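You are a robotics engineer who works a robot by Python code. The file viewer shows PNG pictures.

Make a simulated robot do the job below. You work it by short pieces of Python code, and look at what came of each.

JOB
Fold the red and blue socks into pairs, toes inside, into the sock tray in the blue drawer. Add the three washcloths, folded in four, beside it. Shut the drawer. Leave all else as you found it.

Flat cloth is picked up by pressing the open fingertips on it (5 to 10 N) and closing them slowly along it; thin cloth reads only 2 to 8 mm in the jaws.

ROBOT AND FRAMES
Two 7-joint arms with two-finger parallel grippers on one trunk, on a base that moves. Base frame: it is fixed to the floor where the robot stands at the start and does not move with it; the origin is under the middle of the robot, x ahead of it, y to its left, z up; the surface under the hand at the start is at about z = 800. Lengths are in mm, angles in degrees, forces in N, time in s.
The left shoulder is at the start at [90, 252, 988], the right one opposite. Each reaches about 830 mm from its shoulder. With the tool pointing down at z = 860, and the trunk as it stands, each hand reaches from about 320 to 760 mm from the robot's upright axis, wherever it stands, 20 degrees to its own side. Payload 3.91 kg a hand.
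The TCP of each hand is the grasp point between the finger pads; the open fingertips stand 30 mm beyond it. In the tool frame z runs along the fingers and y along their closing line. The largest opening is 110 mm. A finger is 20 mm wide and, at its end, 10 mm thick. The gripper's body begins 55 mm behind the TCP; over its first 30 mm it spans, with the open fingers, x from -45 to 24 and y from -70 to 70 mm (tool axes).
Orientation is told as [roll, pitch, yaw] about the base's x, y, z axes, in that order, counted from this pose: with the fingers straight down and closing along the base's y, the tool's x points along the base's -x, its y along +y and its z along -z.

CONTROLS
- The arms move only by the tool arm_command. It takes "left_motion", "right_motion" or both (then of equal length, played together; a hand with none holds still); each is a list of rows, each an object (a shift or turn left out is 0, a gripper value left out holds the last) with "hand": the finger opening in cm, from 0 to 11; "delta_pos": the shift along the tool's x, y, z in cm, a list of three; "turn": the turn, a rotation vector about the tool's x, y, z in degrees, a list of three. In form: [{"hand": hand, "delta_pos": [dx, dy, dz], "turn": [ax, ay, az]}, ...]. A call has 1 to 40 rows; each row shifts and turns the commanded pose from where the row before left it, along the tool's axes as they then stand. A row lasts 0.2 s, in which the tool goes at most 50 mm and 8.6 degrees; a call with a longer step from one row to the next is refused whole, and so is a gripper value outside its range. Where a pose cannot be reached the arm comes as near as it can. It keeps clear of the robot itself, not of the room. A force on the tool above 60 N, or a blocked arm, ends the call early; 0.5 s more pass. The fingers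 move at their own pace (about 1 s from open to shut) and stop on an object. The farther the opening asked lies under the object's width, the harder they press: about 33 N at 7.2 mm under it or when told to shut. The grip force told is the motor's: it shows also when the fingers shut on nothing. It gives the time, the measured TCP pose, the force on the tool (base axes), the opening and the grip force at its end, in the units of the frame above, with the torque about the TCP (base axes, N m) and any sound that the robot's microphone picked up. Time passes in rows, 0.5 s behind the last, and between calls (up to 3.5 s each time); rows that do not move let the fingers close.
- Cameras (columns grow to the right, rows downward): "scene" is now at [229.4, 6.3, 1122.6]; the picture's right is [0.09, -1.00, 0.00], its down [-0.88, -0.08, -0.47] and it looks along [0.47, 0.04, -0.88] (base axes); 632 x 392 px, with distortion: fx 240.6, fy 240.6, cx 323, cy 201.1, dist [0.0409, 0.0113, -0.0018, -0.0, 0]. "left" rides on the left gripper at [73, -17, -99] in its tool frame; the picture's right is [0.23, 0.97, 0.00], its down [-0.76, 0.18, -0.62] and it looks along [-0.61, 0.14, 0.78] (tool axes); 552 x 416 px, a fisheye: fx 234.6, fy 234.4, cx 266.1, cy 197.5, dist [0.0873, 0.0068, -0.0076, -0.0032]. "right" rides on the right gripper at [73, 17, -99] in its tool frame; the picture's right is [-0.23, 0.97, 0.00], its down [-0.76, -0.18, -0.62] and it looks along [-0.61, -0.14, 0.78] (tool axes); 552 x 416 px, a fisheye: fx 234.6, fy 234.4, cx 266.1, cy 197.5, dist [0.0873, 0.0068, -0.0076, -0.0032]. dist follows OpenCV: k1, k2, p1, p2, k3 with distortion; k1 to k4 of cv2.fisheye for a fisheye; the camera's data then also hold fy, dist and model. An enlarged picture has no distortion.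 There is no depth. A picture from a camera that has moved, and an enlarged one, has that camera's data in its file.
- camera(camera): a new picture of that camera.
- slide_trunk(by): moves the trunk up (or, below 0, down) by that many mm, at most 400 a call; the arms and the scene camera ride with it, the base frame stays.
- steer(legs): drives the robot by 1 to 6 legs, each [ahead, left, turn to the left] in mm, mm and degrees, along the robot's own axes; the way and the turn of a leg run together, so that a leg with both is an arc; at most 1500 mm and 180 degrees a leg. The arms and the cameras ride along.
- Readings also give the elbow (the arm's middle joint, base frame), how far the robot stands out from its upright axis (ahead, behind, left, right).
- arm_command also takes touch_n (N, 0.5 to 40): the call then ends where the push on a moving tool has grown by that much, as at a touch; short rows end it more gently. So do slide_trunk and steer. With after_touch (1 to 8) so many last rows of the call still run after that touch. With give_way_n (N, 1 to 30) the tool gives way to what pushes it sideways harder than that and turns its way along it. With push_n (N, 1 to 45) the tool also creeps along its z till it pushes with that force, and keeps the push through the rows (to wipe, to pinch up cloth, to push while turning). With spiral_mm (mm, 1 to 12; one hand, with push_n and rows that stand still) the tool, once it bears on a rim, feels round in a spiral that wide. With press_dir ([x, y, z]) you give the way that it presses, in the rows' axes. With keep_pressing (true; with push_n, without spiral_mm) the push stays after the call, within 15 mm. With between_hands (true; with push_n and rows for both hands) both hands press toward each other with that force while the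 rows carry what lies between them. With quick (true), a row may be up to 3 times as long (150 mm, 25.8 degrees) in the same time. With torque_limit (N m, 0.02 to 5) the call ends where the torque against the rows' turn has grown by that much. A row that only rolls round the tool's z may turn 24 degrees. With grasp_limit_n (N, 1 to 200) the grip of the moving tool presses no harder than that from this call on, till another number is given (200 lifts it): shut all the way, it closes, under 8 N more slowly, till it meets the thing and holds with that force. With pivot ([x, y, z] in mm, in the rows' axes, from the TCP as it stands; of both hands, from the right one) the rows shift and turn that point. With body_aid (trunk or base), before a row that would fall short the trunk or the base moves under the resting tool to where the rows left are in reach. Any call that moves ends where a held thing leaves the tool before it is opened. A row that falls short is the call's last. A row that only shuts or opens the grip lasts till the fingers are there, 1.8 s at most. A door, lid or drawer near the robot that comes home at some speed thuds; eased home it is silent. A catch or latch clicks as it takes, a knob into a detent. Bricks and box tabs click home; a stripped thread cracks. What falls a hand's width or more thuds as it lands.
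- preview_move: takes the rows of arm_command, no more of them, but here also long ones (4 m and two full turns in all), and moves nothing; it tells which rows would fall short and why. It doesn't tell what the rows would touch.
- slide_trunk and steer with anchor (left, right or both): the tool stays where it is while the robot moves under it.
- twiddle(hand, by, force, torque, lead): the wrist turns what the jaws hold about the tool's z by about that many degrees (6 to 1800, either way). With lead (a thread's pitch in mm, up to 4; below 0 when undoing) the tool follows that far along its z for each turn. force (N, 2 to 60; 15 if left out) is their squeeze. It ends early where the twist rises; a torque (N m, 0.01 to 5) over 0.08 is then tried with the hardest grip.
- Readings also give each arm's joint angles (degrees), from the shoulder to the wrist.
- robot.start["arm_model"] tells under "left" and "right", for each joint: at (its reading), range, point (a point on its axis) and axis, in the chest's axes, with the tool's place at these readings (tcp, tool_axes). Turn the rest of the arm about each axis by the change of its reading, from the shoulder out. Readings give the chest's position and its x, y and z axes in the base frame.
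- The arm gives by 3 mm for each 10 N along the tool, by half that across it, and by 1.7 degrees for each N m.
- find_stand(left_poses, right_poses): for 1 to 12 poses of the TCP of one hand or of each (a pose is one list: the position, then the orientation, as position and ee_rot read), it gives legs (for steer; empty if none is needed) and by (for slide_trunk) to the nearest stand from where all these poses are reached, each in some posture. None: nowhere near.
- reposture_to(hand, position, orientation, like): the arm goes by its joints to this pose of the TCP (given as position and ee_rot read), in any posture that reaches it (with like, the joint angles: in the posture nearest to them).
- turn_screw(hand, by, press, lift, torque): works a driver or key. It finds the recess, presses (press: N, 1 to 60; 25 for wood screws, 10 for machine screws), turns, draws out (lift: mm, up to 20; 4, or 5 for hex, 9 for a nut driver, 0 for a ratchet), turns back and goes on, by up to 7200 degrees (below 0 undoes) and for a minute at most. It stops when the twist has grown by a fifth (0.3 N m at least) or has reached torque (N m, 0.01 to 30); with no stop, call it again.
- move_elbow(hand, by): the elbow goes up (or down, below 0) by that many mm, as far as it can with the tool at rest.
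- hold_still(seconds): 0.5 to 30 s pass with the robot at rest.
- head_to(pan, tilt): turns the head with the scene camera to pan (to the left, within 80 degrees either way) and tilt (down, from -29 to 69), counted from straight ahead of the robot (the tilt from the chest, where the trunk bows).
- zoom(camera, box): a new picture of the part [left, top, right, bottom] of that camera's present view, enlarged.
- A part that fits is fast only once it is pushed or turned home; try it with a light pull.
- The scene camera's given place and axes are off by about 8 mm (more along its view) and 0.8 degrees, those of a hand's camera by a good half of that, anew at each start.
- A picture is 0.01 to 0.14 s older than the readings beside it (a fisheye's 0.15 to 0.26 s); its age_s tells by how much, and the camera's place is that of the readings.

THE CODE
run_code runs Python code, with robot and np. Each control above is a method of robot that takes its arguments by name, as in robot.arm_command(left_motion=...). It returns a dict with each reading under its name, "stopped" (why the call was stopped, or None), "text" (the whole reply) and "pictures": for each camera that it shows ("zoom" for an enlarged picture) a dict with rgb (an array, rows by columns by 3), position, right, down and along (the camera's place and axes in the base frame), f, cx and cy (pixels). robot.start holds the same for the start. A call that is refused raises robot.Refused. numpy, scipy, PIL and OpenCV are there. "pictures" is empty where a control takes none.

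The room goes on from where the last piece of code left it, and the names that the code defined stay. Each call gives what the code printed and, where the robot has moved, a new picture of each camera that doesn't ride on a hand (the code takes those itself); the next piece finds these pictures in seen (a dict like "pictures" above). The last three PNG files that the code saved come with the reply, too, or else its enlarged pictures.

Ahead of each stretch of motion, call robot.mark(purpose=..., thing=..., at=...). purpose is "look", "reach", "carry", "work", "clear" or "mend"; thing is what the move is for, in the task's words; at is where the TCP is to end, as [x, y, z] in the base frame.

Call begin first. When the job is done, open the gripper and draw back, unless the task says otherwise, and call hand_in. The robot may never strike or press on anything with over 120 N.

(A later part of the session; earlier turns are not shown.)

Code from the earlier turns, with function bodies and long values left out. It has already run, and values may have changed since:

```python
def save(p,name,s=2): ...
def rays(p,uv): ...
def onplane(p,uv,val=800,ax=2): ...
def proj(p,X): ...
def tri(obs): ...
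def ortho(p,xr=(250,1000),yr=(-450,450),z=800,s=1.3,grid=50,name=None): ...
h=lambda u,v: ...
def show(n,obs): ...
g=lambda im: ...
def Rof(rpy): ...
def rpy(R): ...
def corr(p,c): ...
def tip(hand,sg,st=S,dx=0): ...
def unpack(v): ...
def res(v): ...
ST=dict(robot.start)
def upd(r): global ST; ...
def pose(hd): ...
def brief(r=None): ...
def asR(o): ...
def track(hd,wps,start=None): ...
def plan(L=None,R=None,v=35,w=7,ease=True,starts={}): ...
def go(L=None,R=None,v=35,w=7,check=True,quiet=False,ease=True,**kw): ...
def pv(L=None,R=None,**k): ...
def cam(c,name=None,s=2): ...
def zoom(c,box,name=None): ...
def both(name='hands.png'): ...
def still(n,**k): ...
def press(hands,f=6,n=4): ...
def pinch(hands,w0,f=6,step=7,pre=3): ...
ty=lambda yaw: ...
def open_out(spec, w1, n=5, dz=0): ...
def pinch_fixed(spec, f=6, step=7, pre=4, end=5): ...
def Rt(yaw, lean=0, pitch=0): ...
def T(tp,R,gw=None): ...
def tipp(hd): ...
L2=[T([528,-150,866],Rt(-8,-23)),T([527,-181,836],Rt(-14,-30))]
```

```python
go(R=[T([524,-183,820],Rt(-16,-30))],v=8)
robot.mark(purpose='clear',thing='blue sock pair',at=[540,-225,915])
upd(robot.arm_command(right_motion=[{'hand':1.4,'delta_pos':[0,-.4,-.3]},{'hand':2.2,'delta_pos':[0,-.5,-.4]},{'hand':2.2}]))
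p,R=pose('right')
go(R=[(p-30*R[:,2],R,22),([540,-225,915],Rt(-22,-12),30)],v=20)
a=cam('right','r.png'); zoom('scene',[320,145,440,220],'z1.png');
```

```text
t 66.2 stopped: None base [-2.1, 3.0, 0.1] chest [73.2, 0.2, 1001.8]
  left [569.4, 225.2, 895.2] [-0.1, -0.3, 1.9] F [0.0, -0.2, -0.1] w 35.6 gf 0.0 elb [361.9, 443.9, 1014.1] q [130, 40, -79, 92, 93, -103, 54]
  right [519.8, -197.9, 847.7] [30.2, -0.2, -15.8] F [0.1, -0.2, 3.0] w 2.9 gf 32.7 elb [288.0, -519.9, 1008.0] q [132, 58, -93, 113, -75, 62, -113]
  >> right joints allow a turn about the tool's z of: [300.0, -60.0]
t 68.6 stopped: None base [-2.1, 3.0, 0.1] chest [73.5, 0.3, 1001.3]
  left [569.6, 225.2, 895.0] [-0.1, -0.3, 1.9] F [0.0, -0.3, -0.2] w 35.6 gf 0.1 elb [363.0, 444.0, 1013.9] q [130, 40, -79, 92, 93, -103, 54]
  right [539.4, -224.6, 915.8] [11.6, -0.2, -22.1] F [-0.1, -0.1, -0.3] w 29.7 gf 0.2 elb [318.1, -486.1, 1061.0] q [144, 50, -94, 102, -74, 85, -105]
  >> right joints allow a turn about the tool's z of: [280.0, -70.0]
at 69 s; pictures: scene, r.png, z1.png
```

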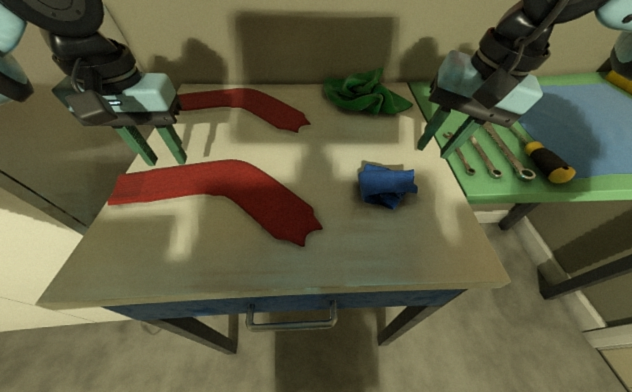

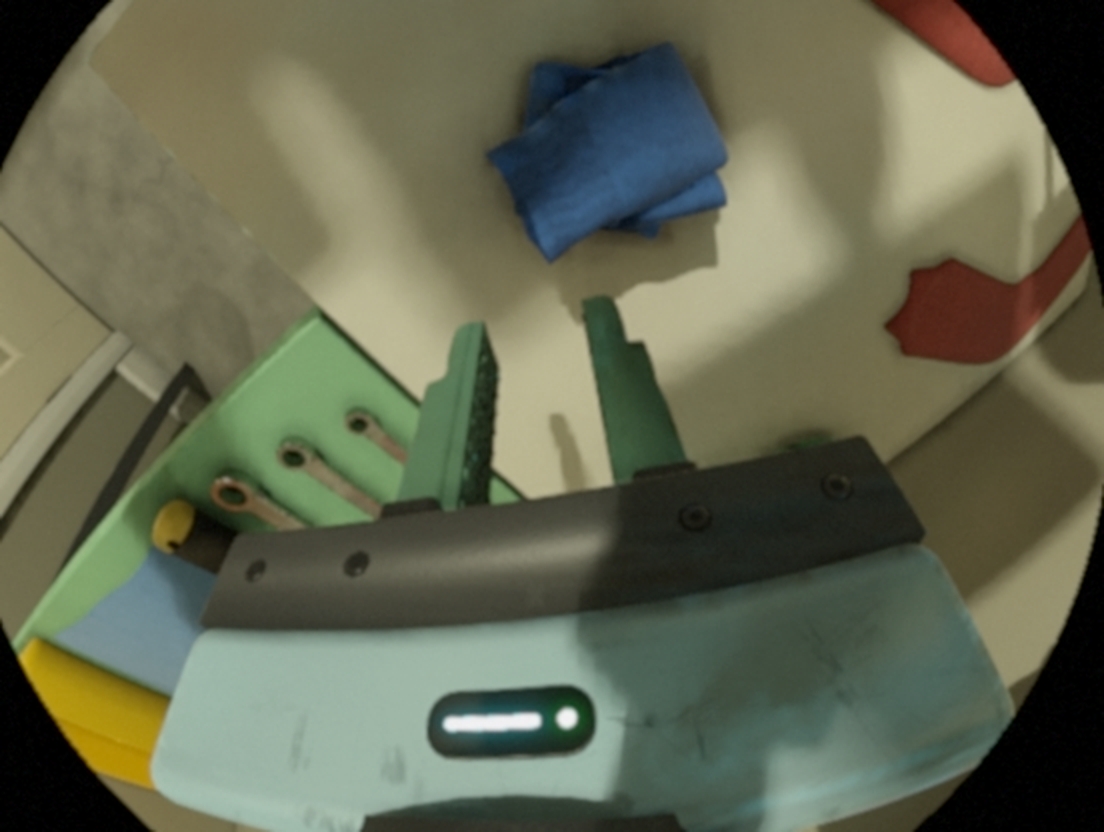

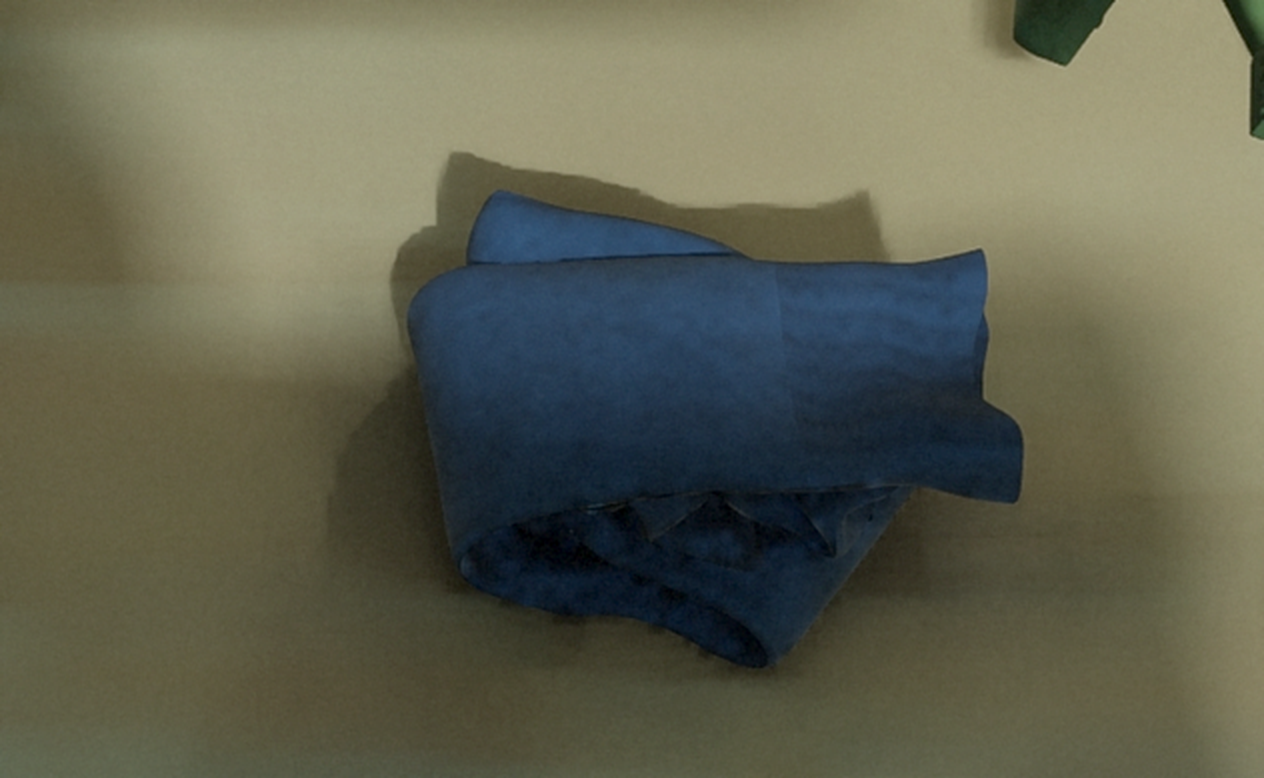

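```python
z=zoom('scene',[90,70,350,260]); ortho(z,xr=(380,980),yr=(-80,400),z=803,s=1.7,grid=20,name='o1.png');
def P6_(p,R): return [float(x) for x in list(p)+list(rpy(R))]
print(robot.find_stand(left_poses=[P6_([865,312,834],Rt(6))],right_poses=[P6_([765,15,834],Rt(-44))]))
print(robot.find_stand(left_poses=[P6_([865,312,834],Rt(6,0,20))],right_poses=[P6_([765,15,834],Rt(-44))]))
print(robot.find_stand(left_poses=[P6_([960,312,1080],Rt(0,0,90))],right_poses=[P6_([960,70,1080],Rt(0,0,90))]))
```

```text
{'stopped': None, 'text': 'legs: None\nby: None', 'legs': None, 'by': None, 'pictures': {}}
{'stopped': None, 'text': 'legs: [[150.0, 75.0, 0.0]]\nby: -100.0', 'legs': [[150.0, 75.0, 0.0]], 'by': -100.0, 'pictures': {}}
code31:6: UserWarning: Gimbal lock detected. Setting third angle to zero since it is not possible to uniquely determine all angles.
  print(robot.find_stand(left_poses=[P6_([960,312,1080],Rt(0,0,90))],right_poses=[P6_([960,70,1080],Rt(0,0,90))]))
{'stopped': None, 'text': 'legs: [[150.0, 75.0, 0.0]]\nby: 0.0', 'legs': [[150.0, 75.0, 0.0]], 'by': 0.0, 'pictures': {}}
at 69 s; pictures: scene, o1.png
```

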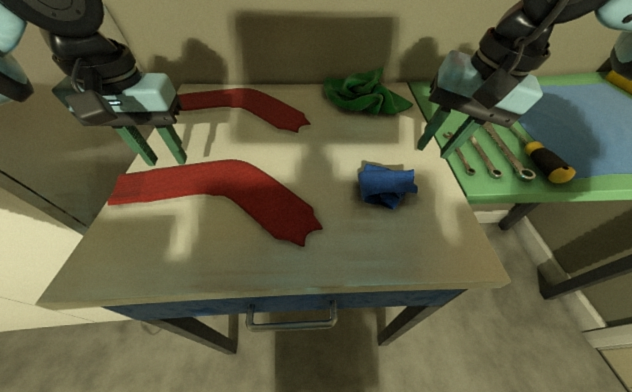

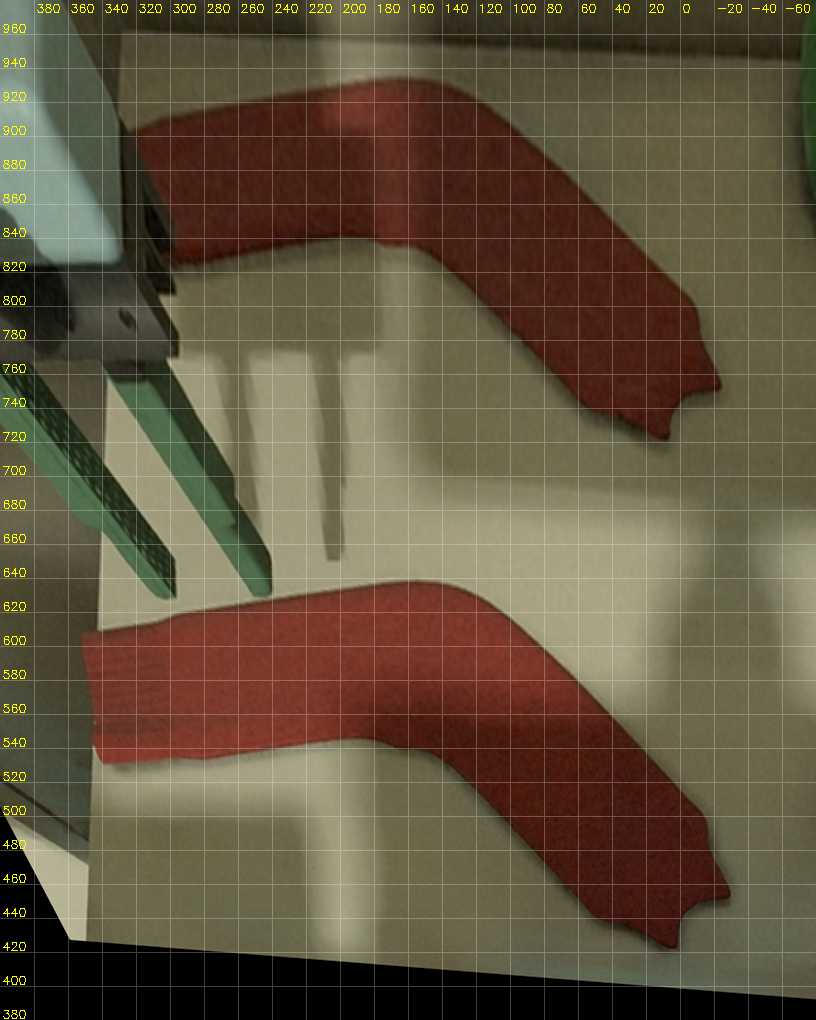

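```python
for pit in (30,35,40,45):
    print('L',pit,end=' '); pv(L=[T([720,280,860],Rt(4,0,pit/2)),T([861,308,804],Rt(7,0,pit))])
for pit in (20,30,35,40):
    print('R',pit,end=' '); pv(R=[T([650,-100,880],Rt(15,0,pit/2)),T([764,14,804],Rt(45,0,pit))])
print('R along',end=' '); pv(R=[T([650,-100,880],Rt(-40,0,0)),T([764,14,804],Rt(-45,0,0))])
```

```text
L 30 10 rows: left hand would fall short: row 9, 10 (row 9: the arm is stretched; short by 19.0 mm and 2.0 degrees; the last pose is in reach with the trunk moved by -150.0 mm; with body_aid the robot looks for a place from which the rows are in reach)
L 35 10 rows: left hand would fall short: row 10 (row 10: the arm is stretched; short by 7.0 mm and 1.0 degrees; the last pose is in reach with the trunk moved by -50.0 mm; with body_aid the robot looks for a place from which the rows are in reach)
L 40 10 rows: every row is in reach
L 45 10 rows: every row is in reach
R 20 12 rows: right hand would fall short: row 10, 11, 12 (row 10: joint 7 at its end (1 is at the shoulder); short by 15.0 mm and 3.0 degrees; no clear posture reaches the last pose from here; it does with the base 100.0 mm ahead and 0.0 to the left; it does with the tool turned by [21.0, -21.0, 0.0] degrees about the base axes; with body_aid the robot looks for a place from which the rows are in reach)
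R 30 12 rows: right hand would fall short: row 11, 12 (row 11: joint 7 at its end (1 is at the shoulder); short by 26.0 mm and 5.0 degrees; another posture of the arm reaches the last pose; with body_aid the robot looks for a place from which the rows are in reach)
R 35 12 rows: right hand would fall short: row 11, 12 (row 11: joint 7 at its end (1 is at the shoulder); short by 15.0 mm and 3.0 degrees; another posture of the arm reaches the last pose; with body_aid the robot looks for a place from which the rows are in reach)
R 40 13 rows: right hand would fall short: row 12, 13 (row 12: joint 7 at its end (1 is at the shoulder); short by 6.0 mm and 1.0 degrees; another posture of the arm reaches the last pose; with body_aid the robot looks for a place from which the rows are in reach)
R along 11 rows: right hand would fall short: row 8, 9, 10, 11 (row 8: the arm would meet the robot's body; short by 26.0 mm and 1.0 degrees; no clear posture reaches the last pose from here; it does with the base 200.0 mm ahead and 0.0 to the left; with body_aid the robot looks for a place from which the rows are in reach)
at 69 s; pictures: scene
```

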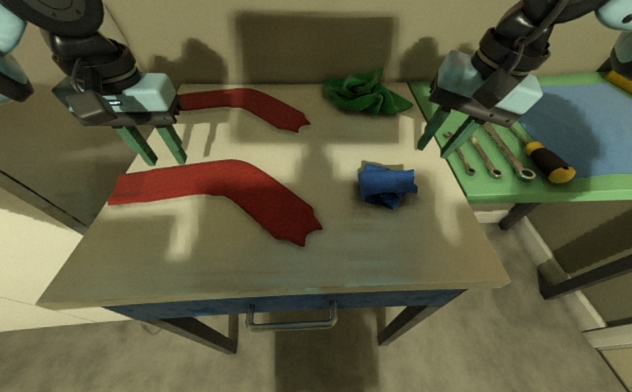

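```python
RL=Rt(6,0,40); RR=Rt(28,0,40)
gl=np.array([868,309.]); gr=np.array([766,18.])
L=[T([720,280,865],Rt(4,0,20),30),T([*(gl-[8,0]),835],RL,30),T([*gl,822],RL,30)]
R=[T([650,-100,880],Rt(5,0,20),32),T([*(gr-[8,4]),835],RR,32),T([*gr,822],RR,32)]
pv(L,R)
RLp=Rt(4.4,0,34); RRp=Rt(26.4,0,36)
pv(L+[T([720,292,880],RLp),T([578,287,812],RLp)],R+[T([610,14,880],RRp),T([466,12,812],RRp)])
```

```text
11 rows: every row is in reach
20 rows: every row is in reach
at 69 s; pictures: scene
```

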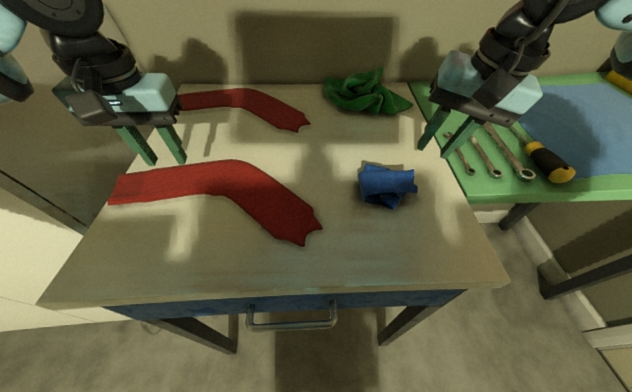

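```python
robot.mark(purpose='reach',thing='far red sock',at=list(L[-1][0]))
go(L,R,v=[38,35,15])
a,b=both()
z=zoom('scene',[160,50,440,180],'z1.png')
```

```text
t 71.6 stopped: None base [-2.1, 3.0, 0.1] chest [74.0, 0.1, 1000.0]
  left [848.1, 307.6, 843.5] [0.1, -39.7, 6.2] F [-0.1, -0.1, -0.2] w 29.7 gf 0.2 elb [418.9, 309.2, 981.1] q [124, 15, -77, 24, 67, -54, 18]
  right [749.4, 9.6, 846.2] [-0.1, -40.2, 28.0] F [-0.5, -0.2, -0.3] w 32.8 gf 0.1 elb [424.0, -265.9, 1005.9] q [130, 8, -96, 59, -103, 50, -150]
  >> left joints allow a turn about the tool's z of: [190.0, -150.0]
  >> right joints allow a turn about the tool's z of: [350.0, -20.0]
at 72 s; pictures: scene, hands.png, z1.png
```

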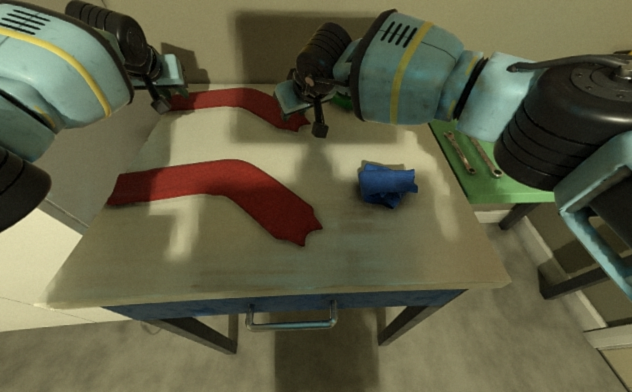

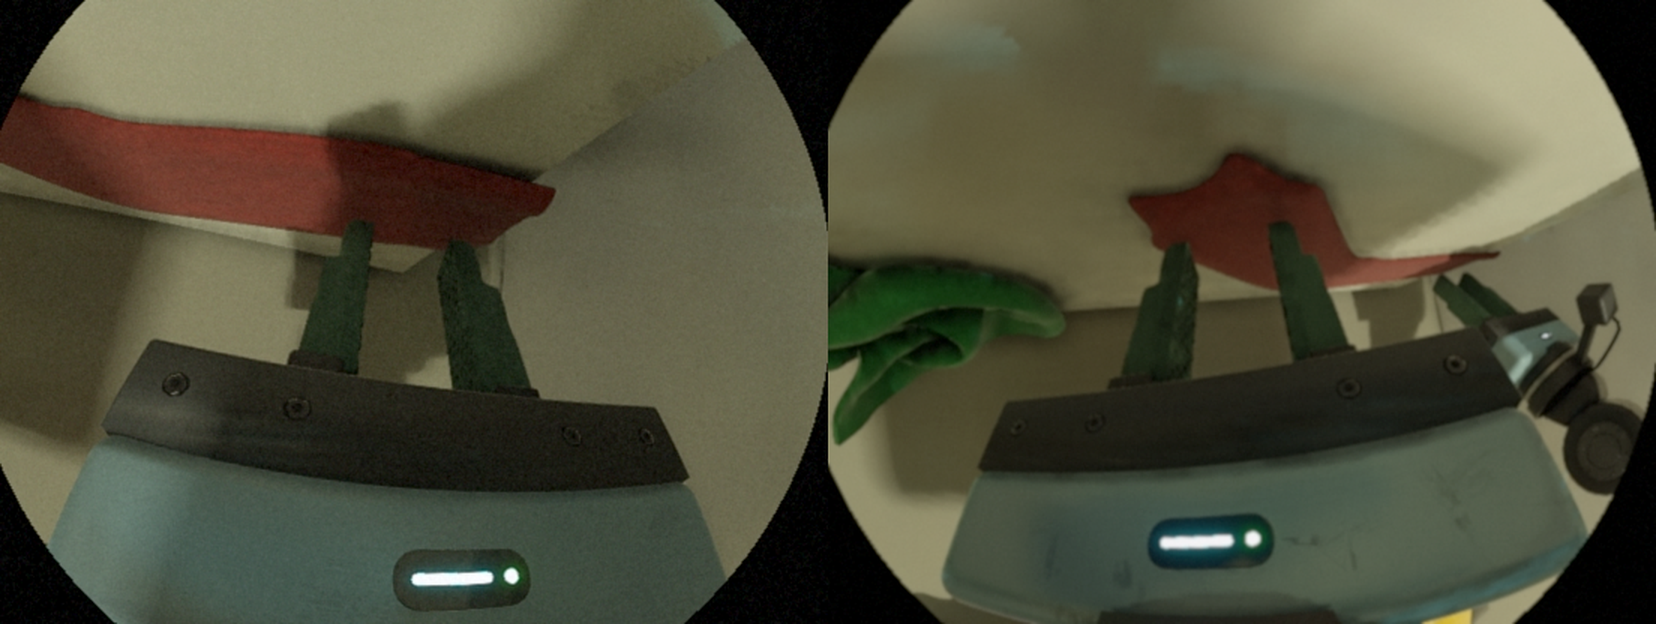

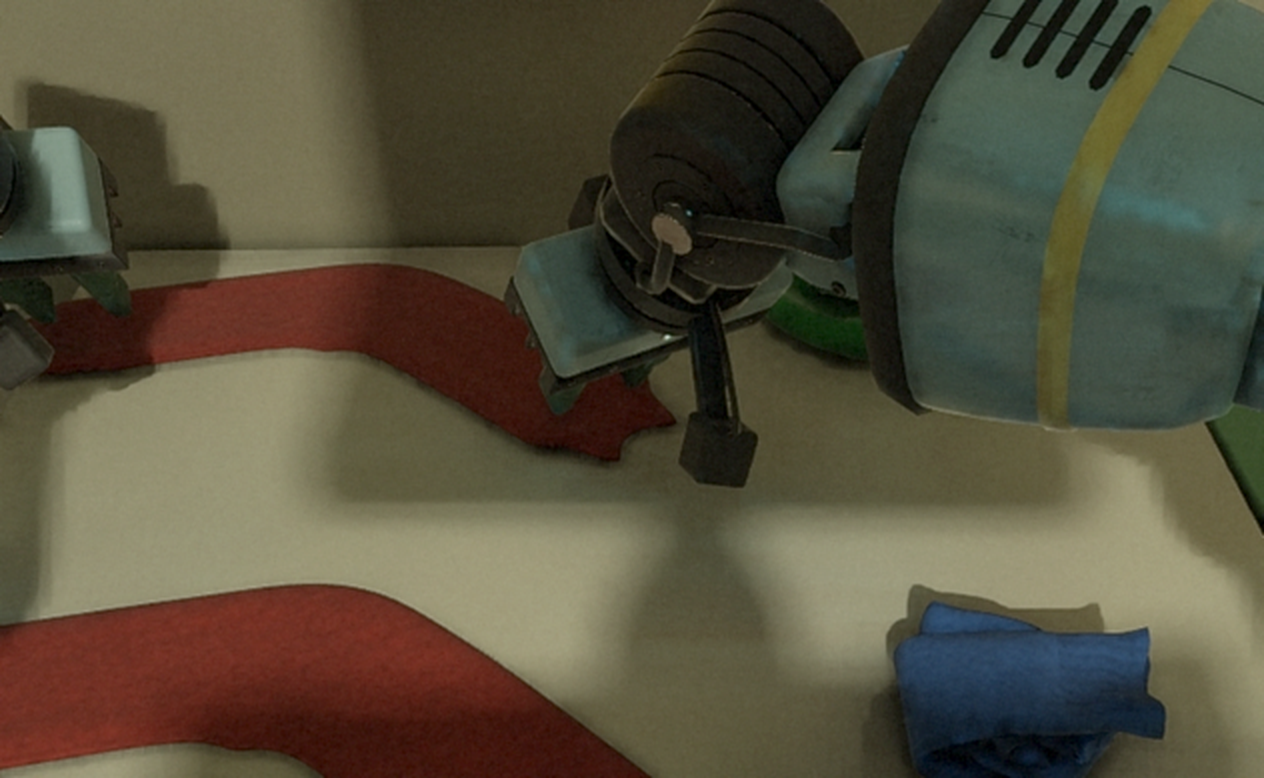

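```python
print('edge',onplane(a,[(535/1.5,177/1.5),(402/1.5,272/1.5),(555/1.5,189/1.5)],802))
def pinch2(spec,f=6,step=6,pre=5,end=5,pd=None):
    m={}
    n=max(int(np.ceil((ST[hd+'_grip_width']-12)/step)) for hd in spec)
    for hd,sg in spec.items():
        w0=ST[hd+'_grip_width']; ws=list(np.linspace(w0,12,n+1))+[end]
        rows=still(pre)
        for i in range(len(ws)-1):
            rows.append({'hand':float(ws[i+1])/10 if i<len(ws)-2 else 0,'delta_pos':[0,float(sg*(ws[i]-ws[i+1])/20),0]})
        m[hd+'_motion']=rows+still(2,hand=0)
    kw={'press_dir':[float(x) for x in pd]} if pd is not None else {}
    return upd(robot.arm_command(**m,push_n=f,**kw))
go([T([867,307,812],RL)],[T([766,18,812],RR)],v=10,quiet=True,check=False)
robot.mark(purpose='work',thing='far red sock',at=[848,295,830])
pinch2({'left':-1,'right':0},f=6,pre=6,pd=[np.sin(np.radians(40)),0,np.cos(np.radians(40))]); brief()
print(tipp('left'),tipp('right'))
a,b=both()
```

```text
edge [[822.2 340.1 802. ]
 [963.9 335.3 802. ]
 [824.5 350.6 802. ]]
t 75.5 stopped: None base [-2.1, 3.0, 0.1] chest [72.9, -0.1, 1000.4]
  left [849.4, 292.9, 832.5] [-0.1, -40.7, 5.7] F [0.1, 0.6, 6.8] w 4.0 gf 12.1 elb [420.0, 305.1, 973.0] q [123, 14, -77, 25, 65, -53, 20]
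  right [748.4, 8.6, 833.6] [0.0, -40.5, 28.1] F [-0.9, -0.2, 5.6] w 4.0 gf 9.6 elb [423.9, -268.1, 998.2] q [129, 8, -97, 59, -104, 49, -150]
  >> left_mean force: [0.11, 0.81, 6.11]
  >> right_mean force: [-0.08, 0.75, 6.24]
  >> left joints allow a turn about the tool's z of: [190.0, -150.0]
  >> right joints allow a turn about the tool's z of: [350.0, -20.0]
[868.9 294.8 809.8] [765.6  17.8 810.8]
at 76 s; pictures: scene, hands.png
```

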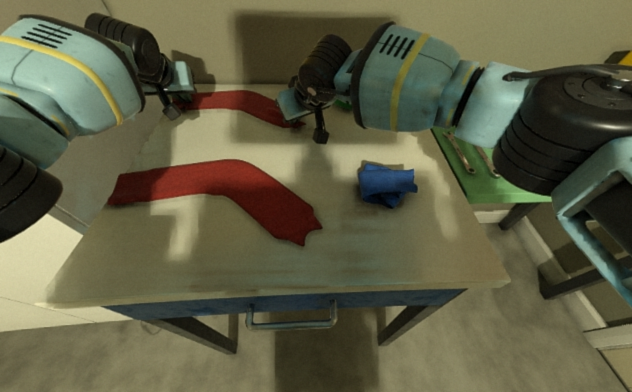

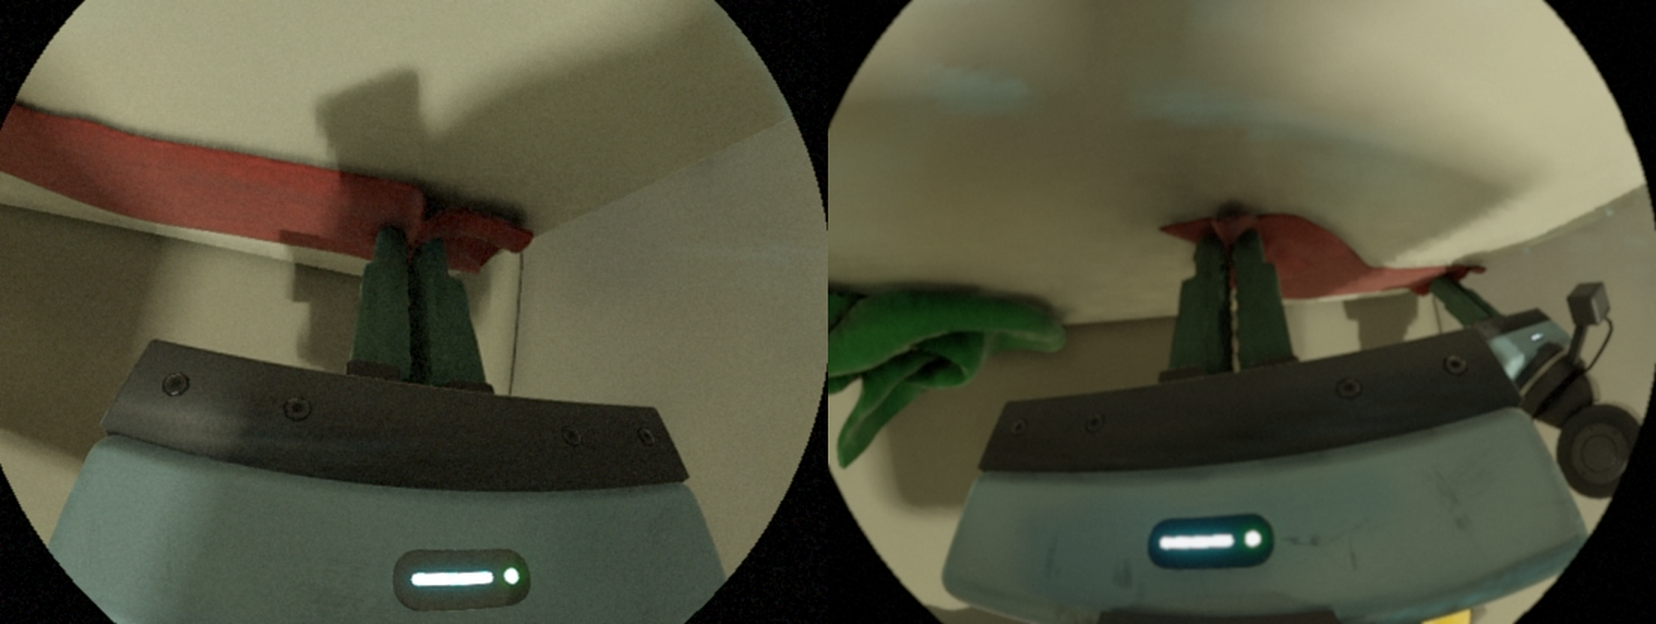

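```python
tl=np.array([576,286.]); tr=np.array([464,12.])
RLp=Rt(4.4,0,36); RRp=Rt(26.4,0,37)
robot.mark(purpose='carry',thing='far red sock',at=[*(tl-[18,0]),840])
go([T([850,297,860],RL,0),T([720,293,893],RL),T([tl[0]+32,tl[1]+4,858],RLp)],[T([746,16,860],RR,0),T([612,12,893],RR),T([tr[0]+31,tr[1]-2,858],RRp)],v=[20,30,25])
a,b=both()
z=zoom('scene',[90,110,350,270],'z1.png')
```

```text
t 78.8 stopped: None base [-2.1, 3.0, 0.1] chest [73.9, 0.1, 1002.1]
  left [591.6, 287.4, 880.1] [-0.2, -35.8, 4.9] F [0.1, -0.4, -0.3] w 4.0 gf 12.0 elb [291.9, 518.0, 987.0] q [124, 58, -79, 115, 61, -81, 62]
  right [479.4, 1.6, 880.2] [0.3, -36.7, 26.2] F [0.0, -0.1, -0.5] w 4.0 gf 9.2 elb [397.0, -354.8, 1070.2] q [142, 23, -97, 124, -115, 73, -99]
  >> left joints allow a turn about the tool's z of: [240.0, -140.0]
  >> right joints allow a turn about the tool's z of: [300.0, -80.0]
at 79 s; pictures: scene, hands.png, z1.png
```

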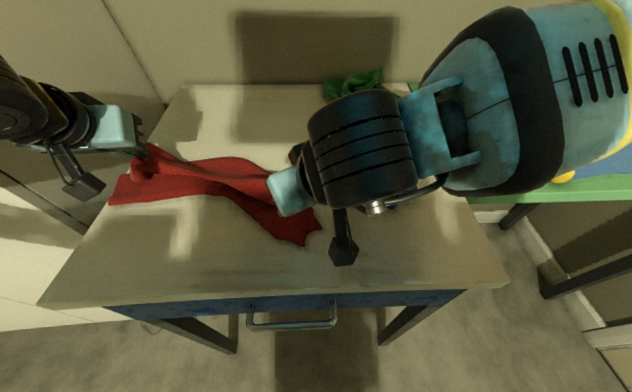

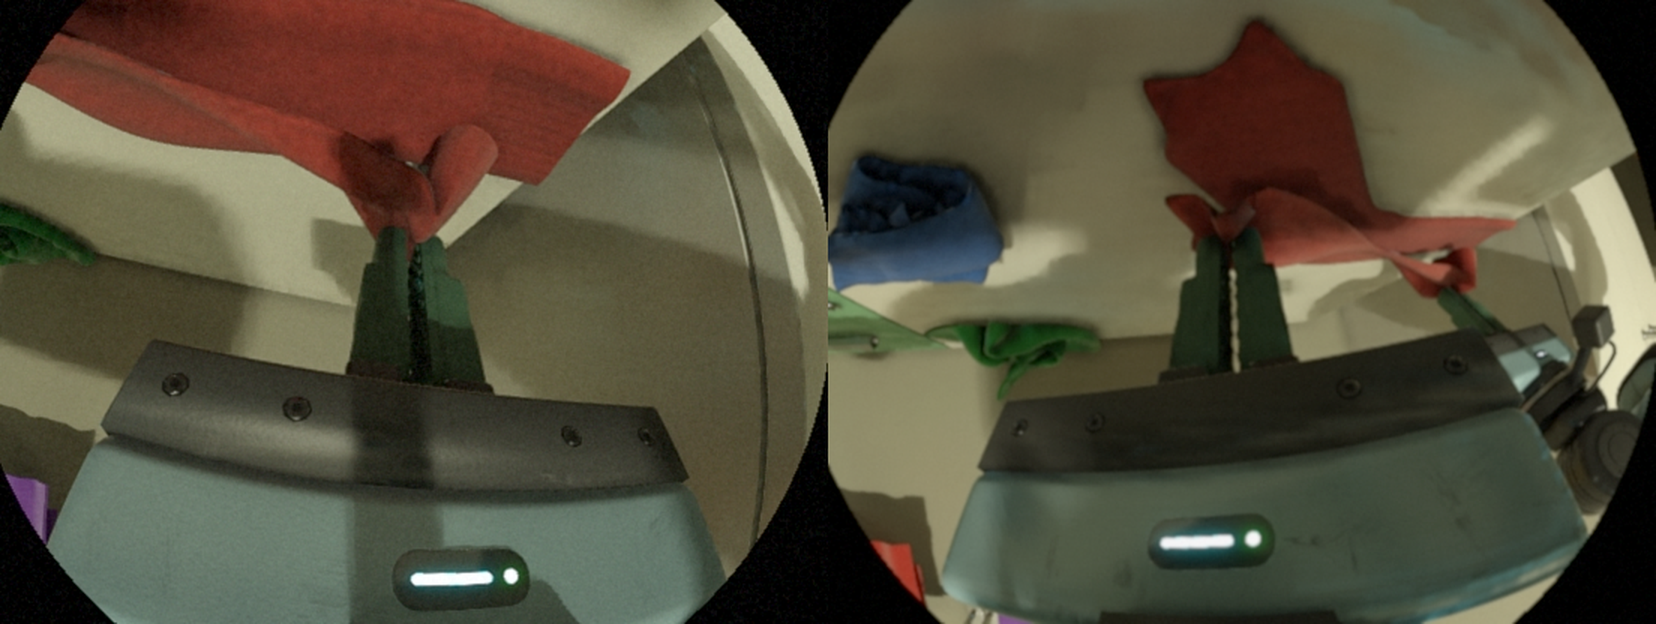

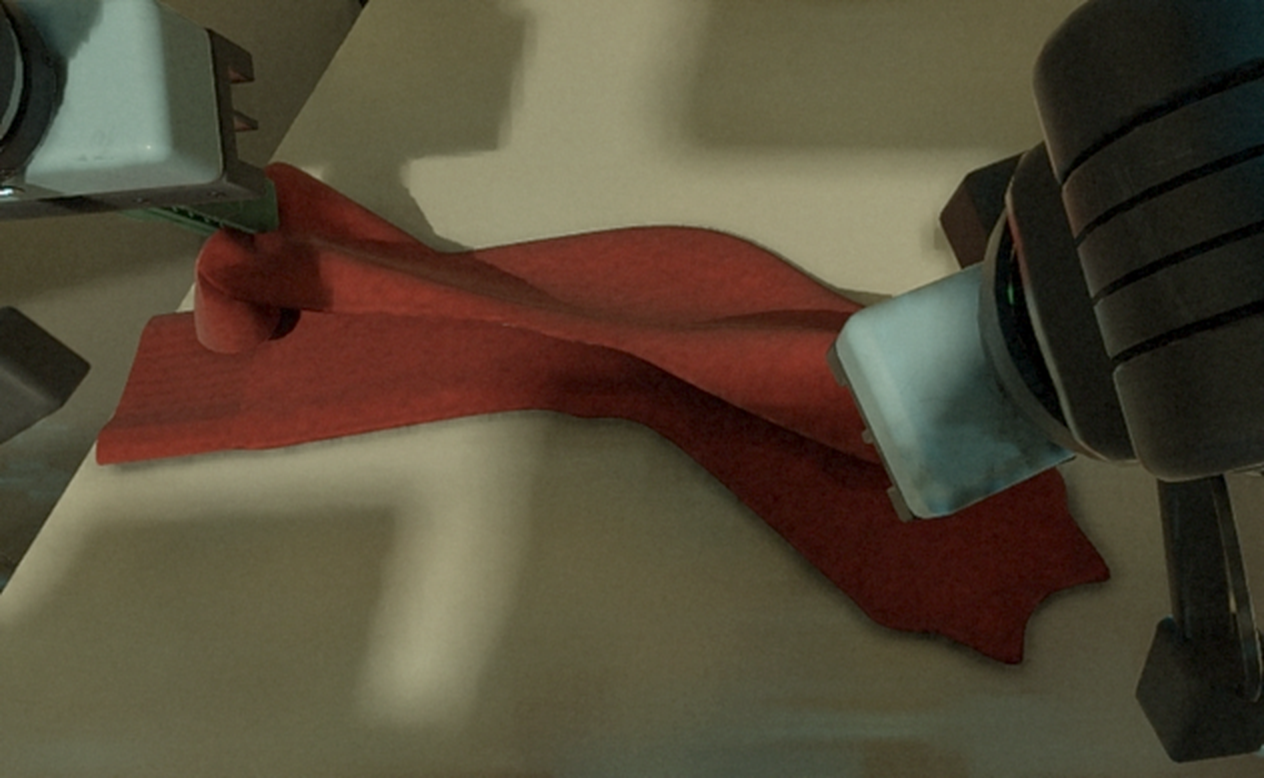

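```python
go([T([tl[0]+14,tl[1]+13,838],RLp),T([tl[0],tl[1]-1,814],RLp)],[T([tr[0]+13,tr[1]+2,836],RRp),T([*tr,814],RRp)],v=9)
a,b=both()
z=zoom('scene',[90,110,350,270],'z1.png')
```

```text
t 80.8 stopped: None base [-2.1, 3.0, 0.1] chest [73.8, 0.0, 1001.0]
  left [557.5, 283.6, 838.6] [0.4, -35.8, 4.0] F [0.1, 0.1, 0.1] w 4.0 gf 11.9 elb [274.9, 530.0, 969.9] q [119, 61, -80, 123, 56, -80, 67]
  right [448.5, 3.7, 838.6] [0.2, -36.7, 26.3] F [-0.3, 0.0, 0.1] w 4.0 gf 9.2 elb [405.0, -344.0, 1052.0] q [138, 21, -101, 129, -123, 74, -90]
  >> left joints allow a turn about the tool's z of: [250.0, -110.0]
  >> right joints allow a turn about the tool's z of: [300.0, -100.0]
at 81 s; pictures: scene, hands.png, z1.png
```

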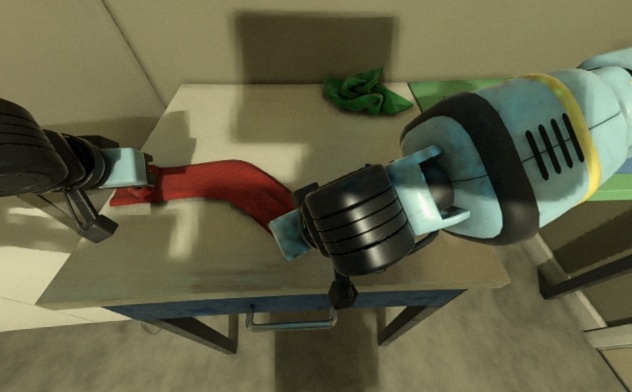

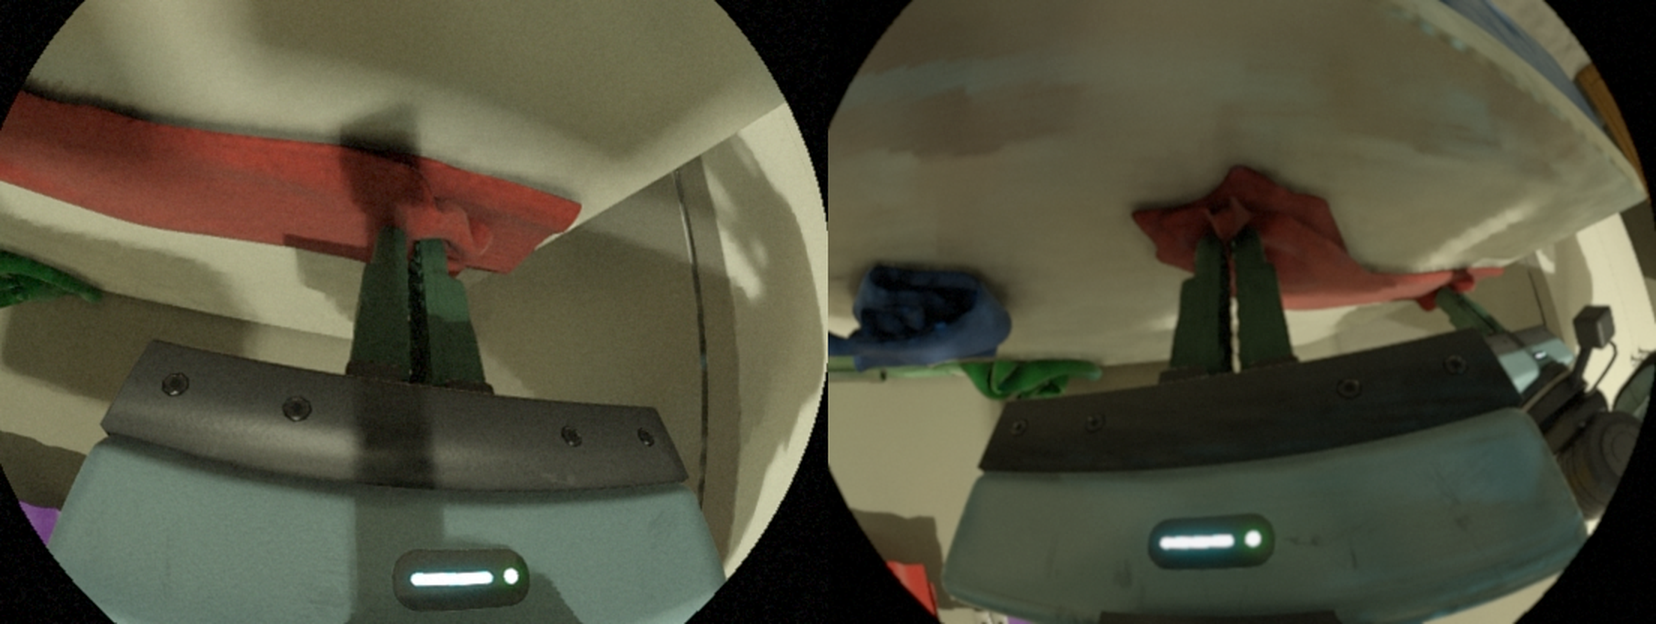

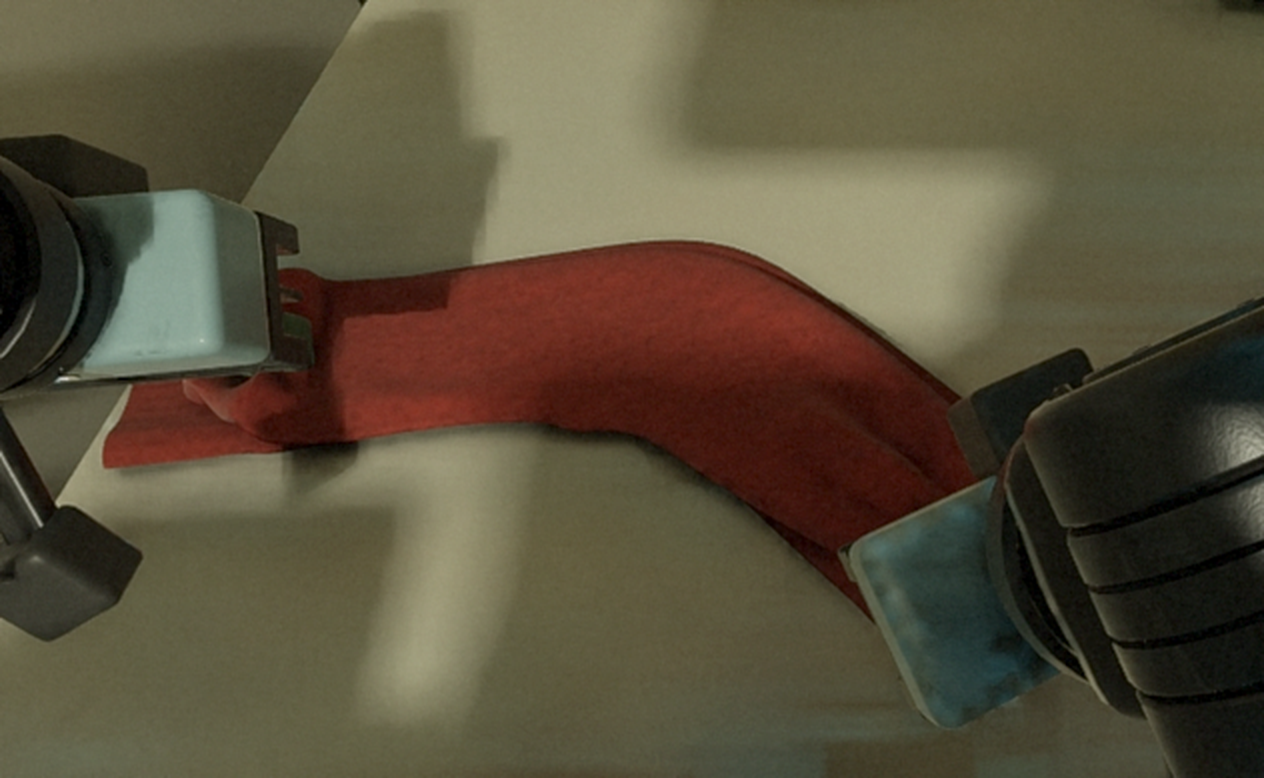

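```python
robot.mark(purpose='clear',thing='red socks',at=[572,310,875])
upd(robot.arm_command(left_motion=[{'hand':1.4,'delta_pos':[.1,.5,.1]},{'hand':2.4,'delta_pos':[0,.5,0]},{'hand':3.4,'delta_pos':[0,.5,0]},{'hand':4.4,'delta_pos':[0,.5,0]},{'hand':4.4}],
                      right_motion=[{'hand':1.4},{'hand':2.2},{'hand':3.0},{'hand':3.2},{'hand':3.2}]))
robot.mark(purpose='reach',thing='toes of the red socks',at=[452,0,872])
go([T([574,309,835],Rt(5,0,30),44),T([572,312,848],Rt(6,0,15),36),T([572,318,848],Rt(6,0,0),32)],[T([462,11,835],Rt(20,0,30),32),T([456,5,848],Rt(-12,0,15),32),T([452,0,845],Rt(-45,0,0),32)],v=20,w=8)
a,b=both()
z=zoom('scene',[90,110,350,270],'z1.png')
ortho(z,xr=(400,680),yr=(-60,380),z=806,s=2.6,grid=20,name='o1.png');
```

```text
t 85.5 stopped: None base [-2.1, 3.0, 0.1] chest [73.9, -0.1, 1000.6]
  left [572.4, 318.4, 878.6] [0.1, 0.3, 6.1] F [0.2, -0.2, -0.5] w 31.9 gf 0.1 elb [325.9, 489.0, 999.1] q [127, 50, -78, 90, 91, -103, 46]
  right [451.8, 0.2, 874.9] [0.1, -0.1, -45.1] F [-0.1, -0.4, 0.1] w 33.0 gf 0.1 elb [412.1, -306.0, 1058.0] q [139, 14, -90, 103, -78, 90, -47]
  >> left joints allow a turn about the tool's z of: [210.0, -120.0]
  >> right joints allow a turn about the tool's z of: [230.0, -120.0]
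at 85 s; pictures: scene, hands.png, z1.png, o1.png
```

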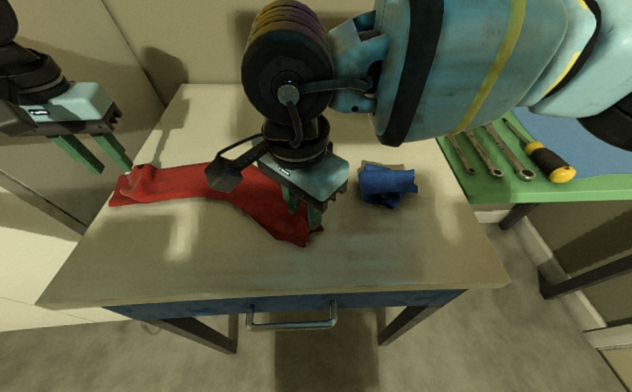

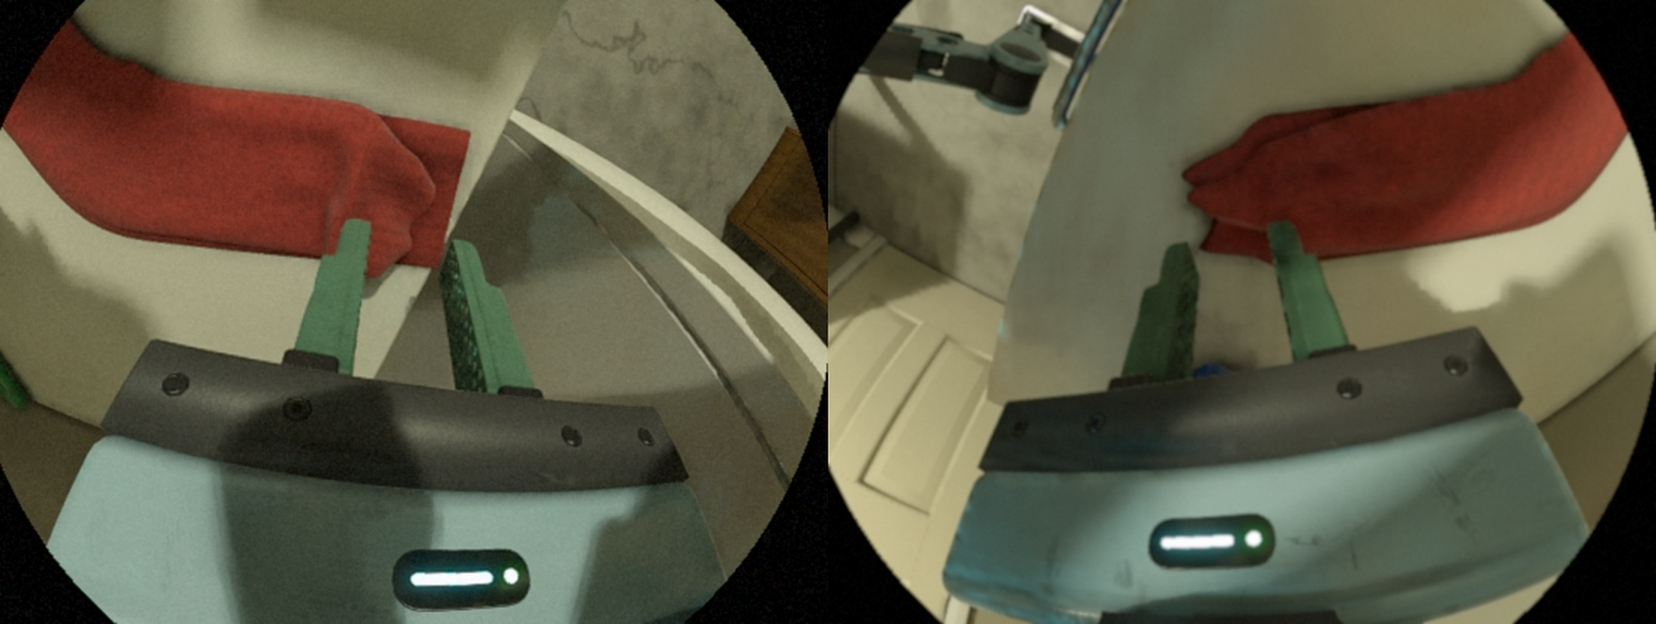

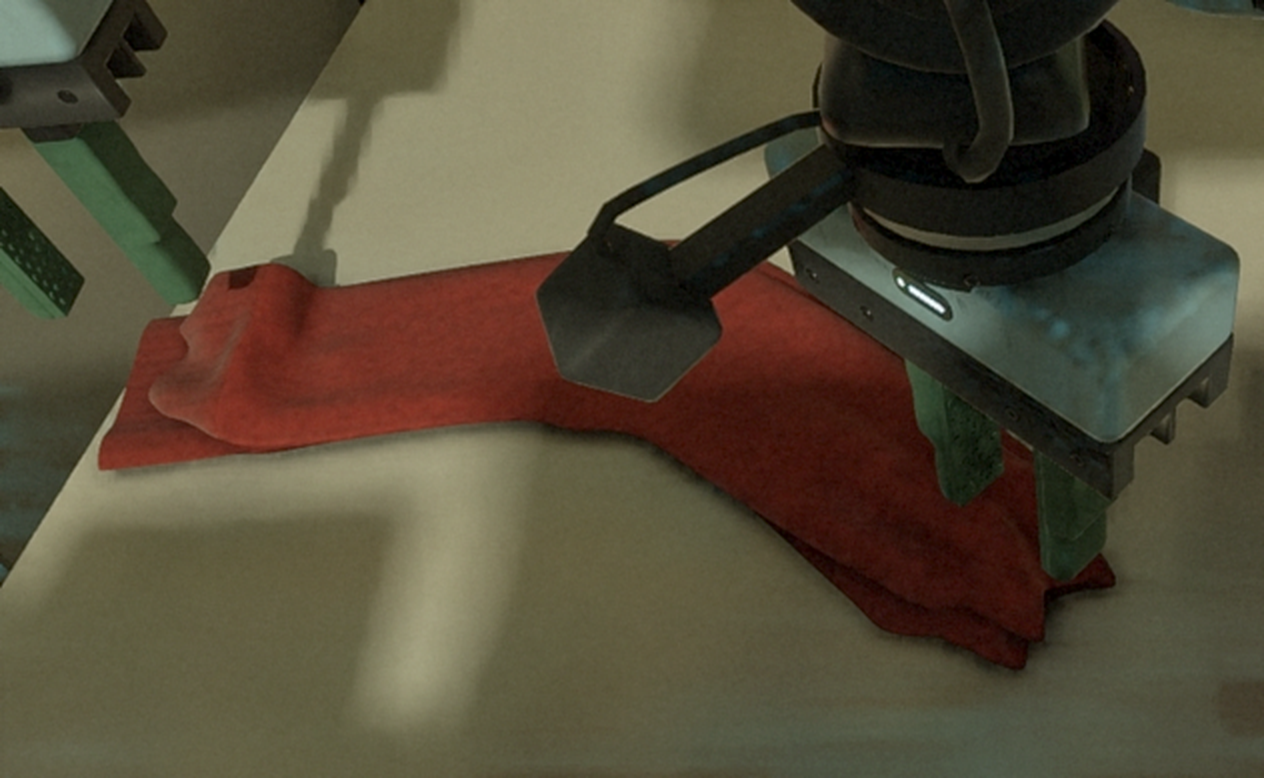

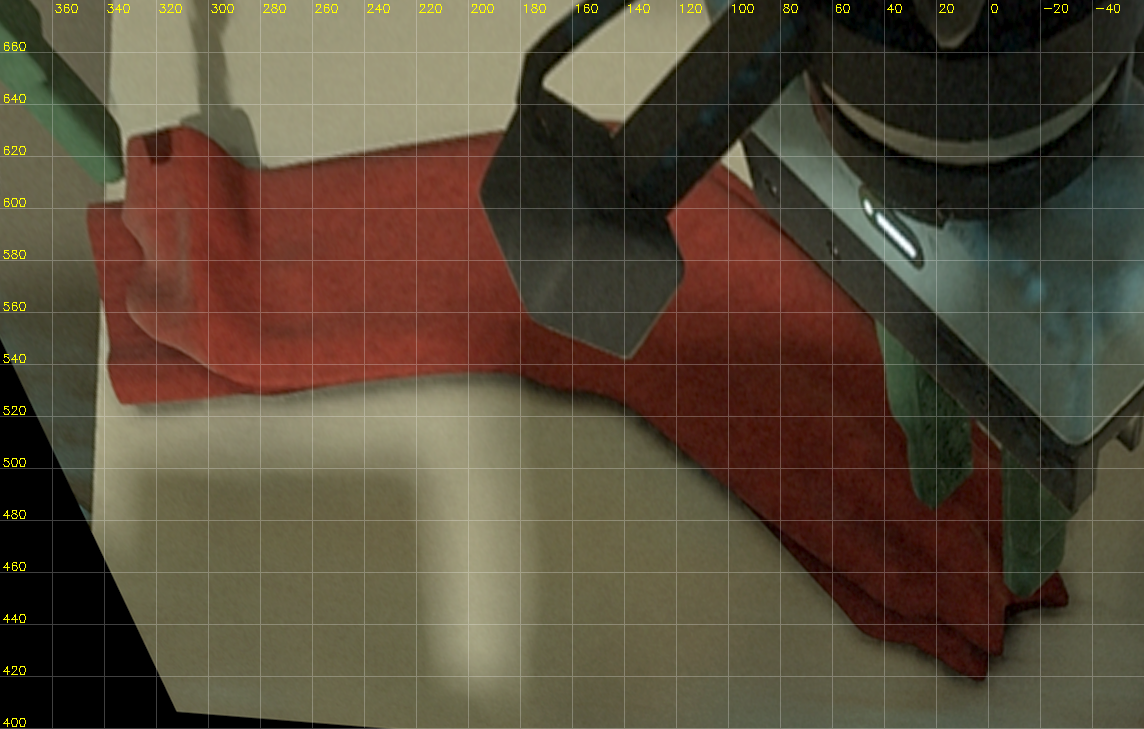

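```python
C=np.array([461,10.5])
pre=[T([*C,815],Rt(-46),35)]
for ln in (25,15,8,0):
    path=[T([480,30,840],Rt(-45,ln*.2)),T([503,57,872],Rt(-41,ln*.45)),T([528,88,886],Rt(-35,ln*.7)),T([555,120,868],Rt(-28,ln*.9)),T([572,143,824],Rt(-23,ln))]
    print(ln,end=' '); pv(R=pre+path,L=[(None,)]*3+[([572,340,900],)]*3,v=25)
```

```text
25 12 rows: right hand would fall short: row 7, 8, 9, 10, 11, 12 (row 7: the arm would meet the robot's body; short by 24.0 mm and 5.0 degrees; no clear posture reaches the last pose from here; it does with the base 141.0 mm ahead and 141.0 to the left; with body_aid the robot looks for a place from which the rows are in reach)
15 12 rows: right hand would fall short: row 7, 8, 9, 10, 11, 12 (row 7: the arm would meet the robot's body; short by 8.0 mm and 1.0 degrees; no clear posture reaches the last pose from here; it does with the base 71.0 mm ahead and 71.0 to the left; it does with the tool turned by [28.0, -12.0, 0.0] degrees about the base axes; with body_aid the robot looks for a place from which the rows are in reach)
8 12 rows: right hand would fall short: row 8, 9, 10, 11, 12 (row 8: the arm would meet the robot's body; short by 16.0 mm and 2.0 degrees; no clear posture reaches the last pose from here; it does with the base 71.0 mm ahead and 71.0 to the left; it does with the tool turned by [28.0, -12.0, 0.0] degrees about the base axes; with body_aid the robot looks for a place from which the rows are in reach)
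0 12 rows: right hand would fall short: row 9, 10, 11 (row 9: the arm would meet the robot's body; short by 16.0 mm and 2.0 degrees; no clear posture reaches the last pose from here; it does with the base 100.0 mm ahead and 0.0 to the left; it does with the tool turned by [14.0, -6.0, 0.0] degrees about the base axes; with body_aid the robot looks for a place from which the rows are in reach)
at 85 s; pictures: scene
```

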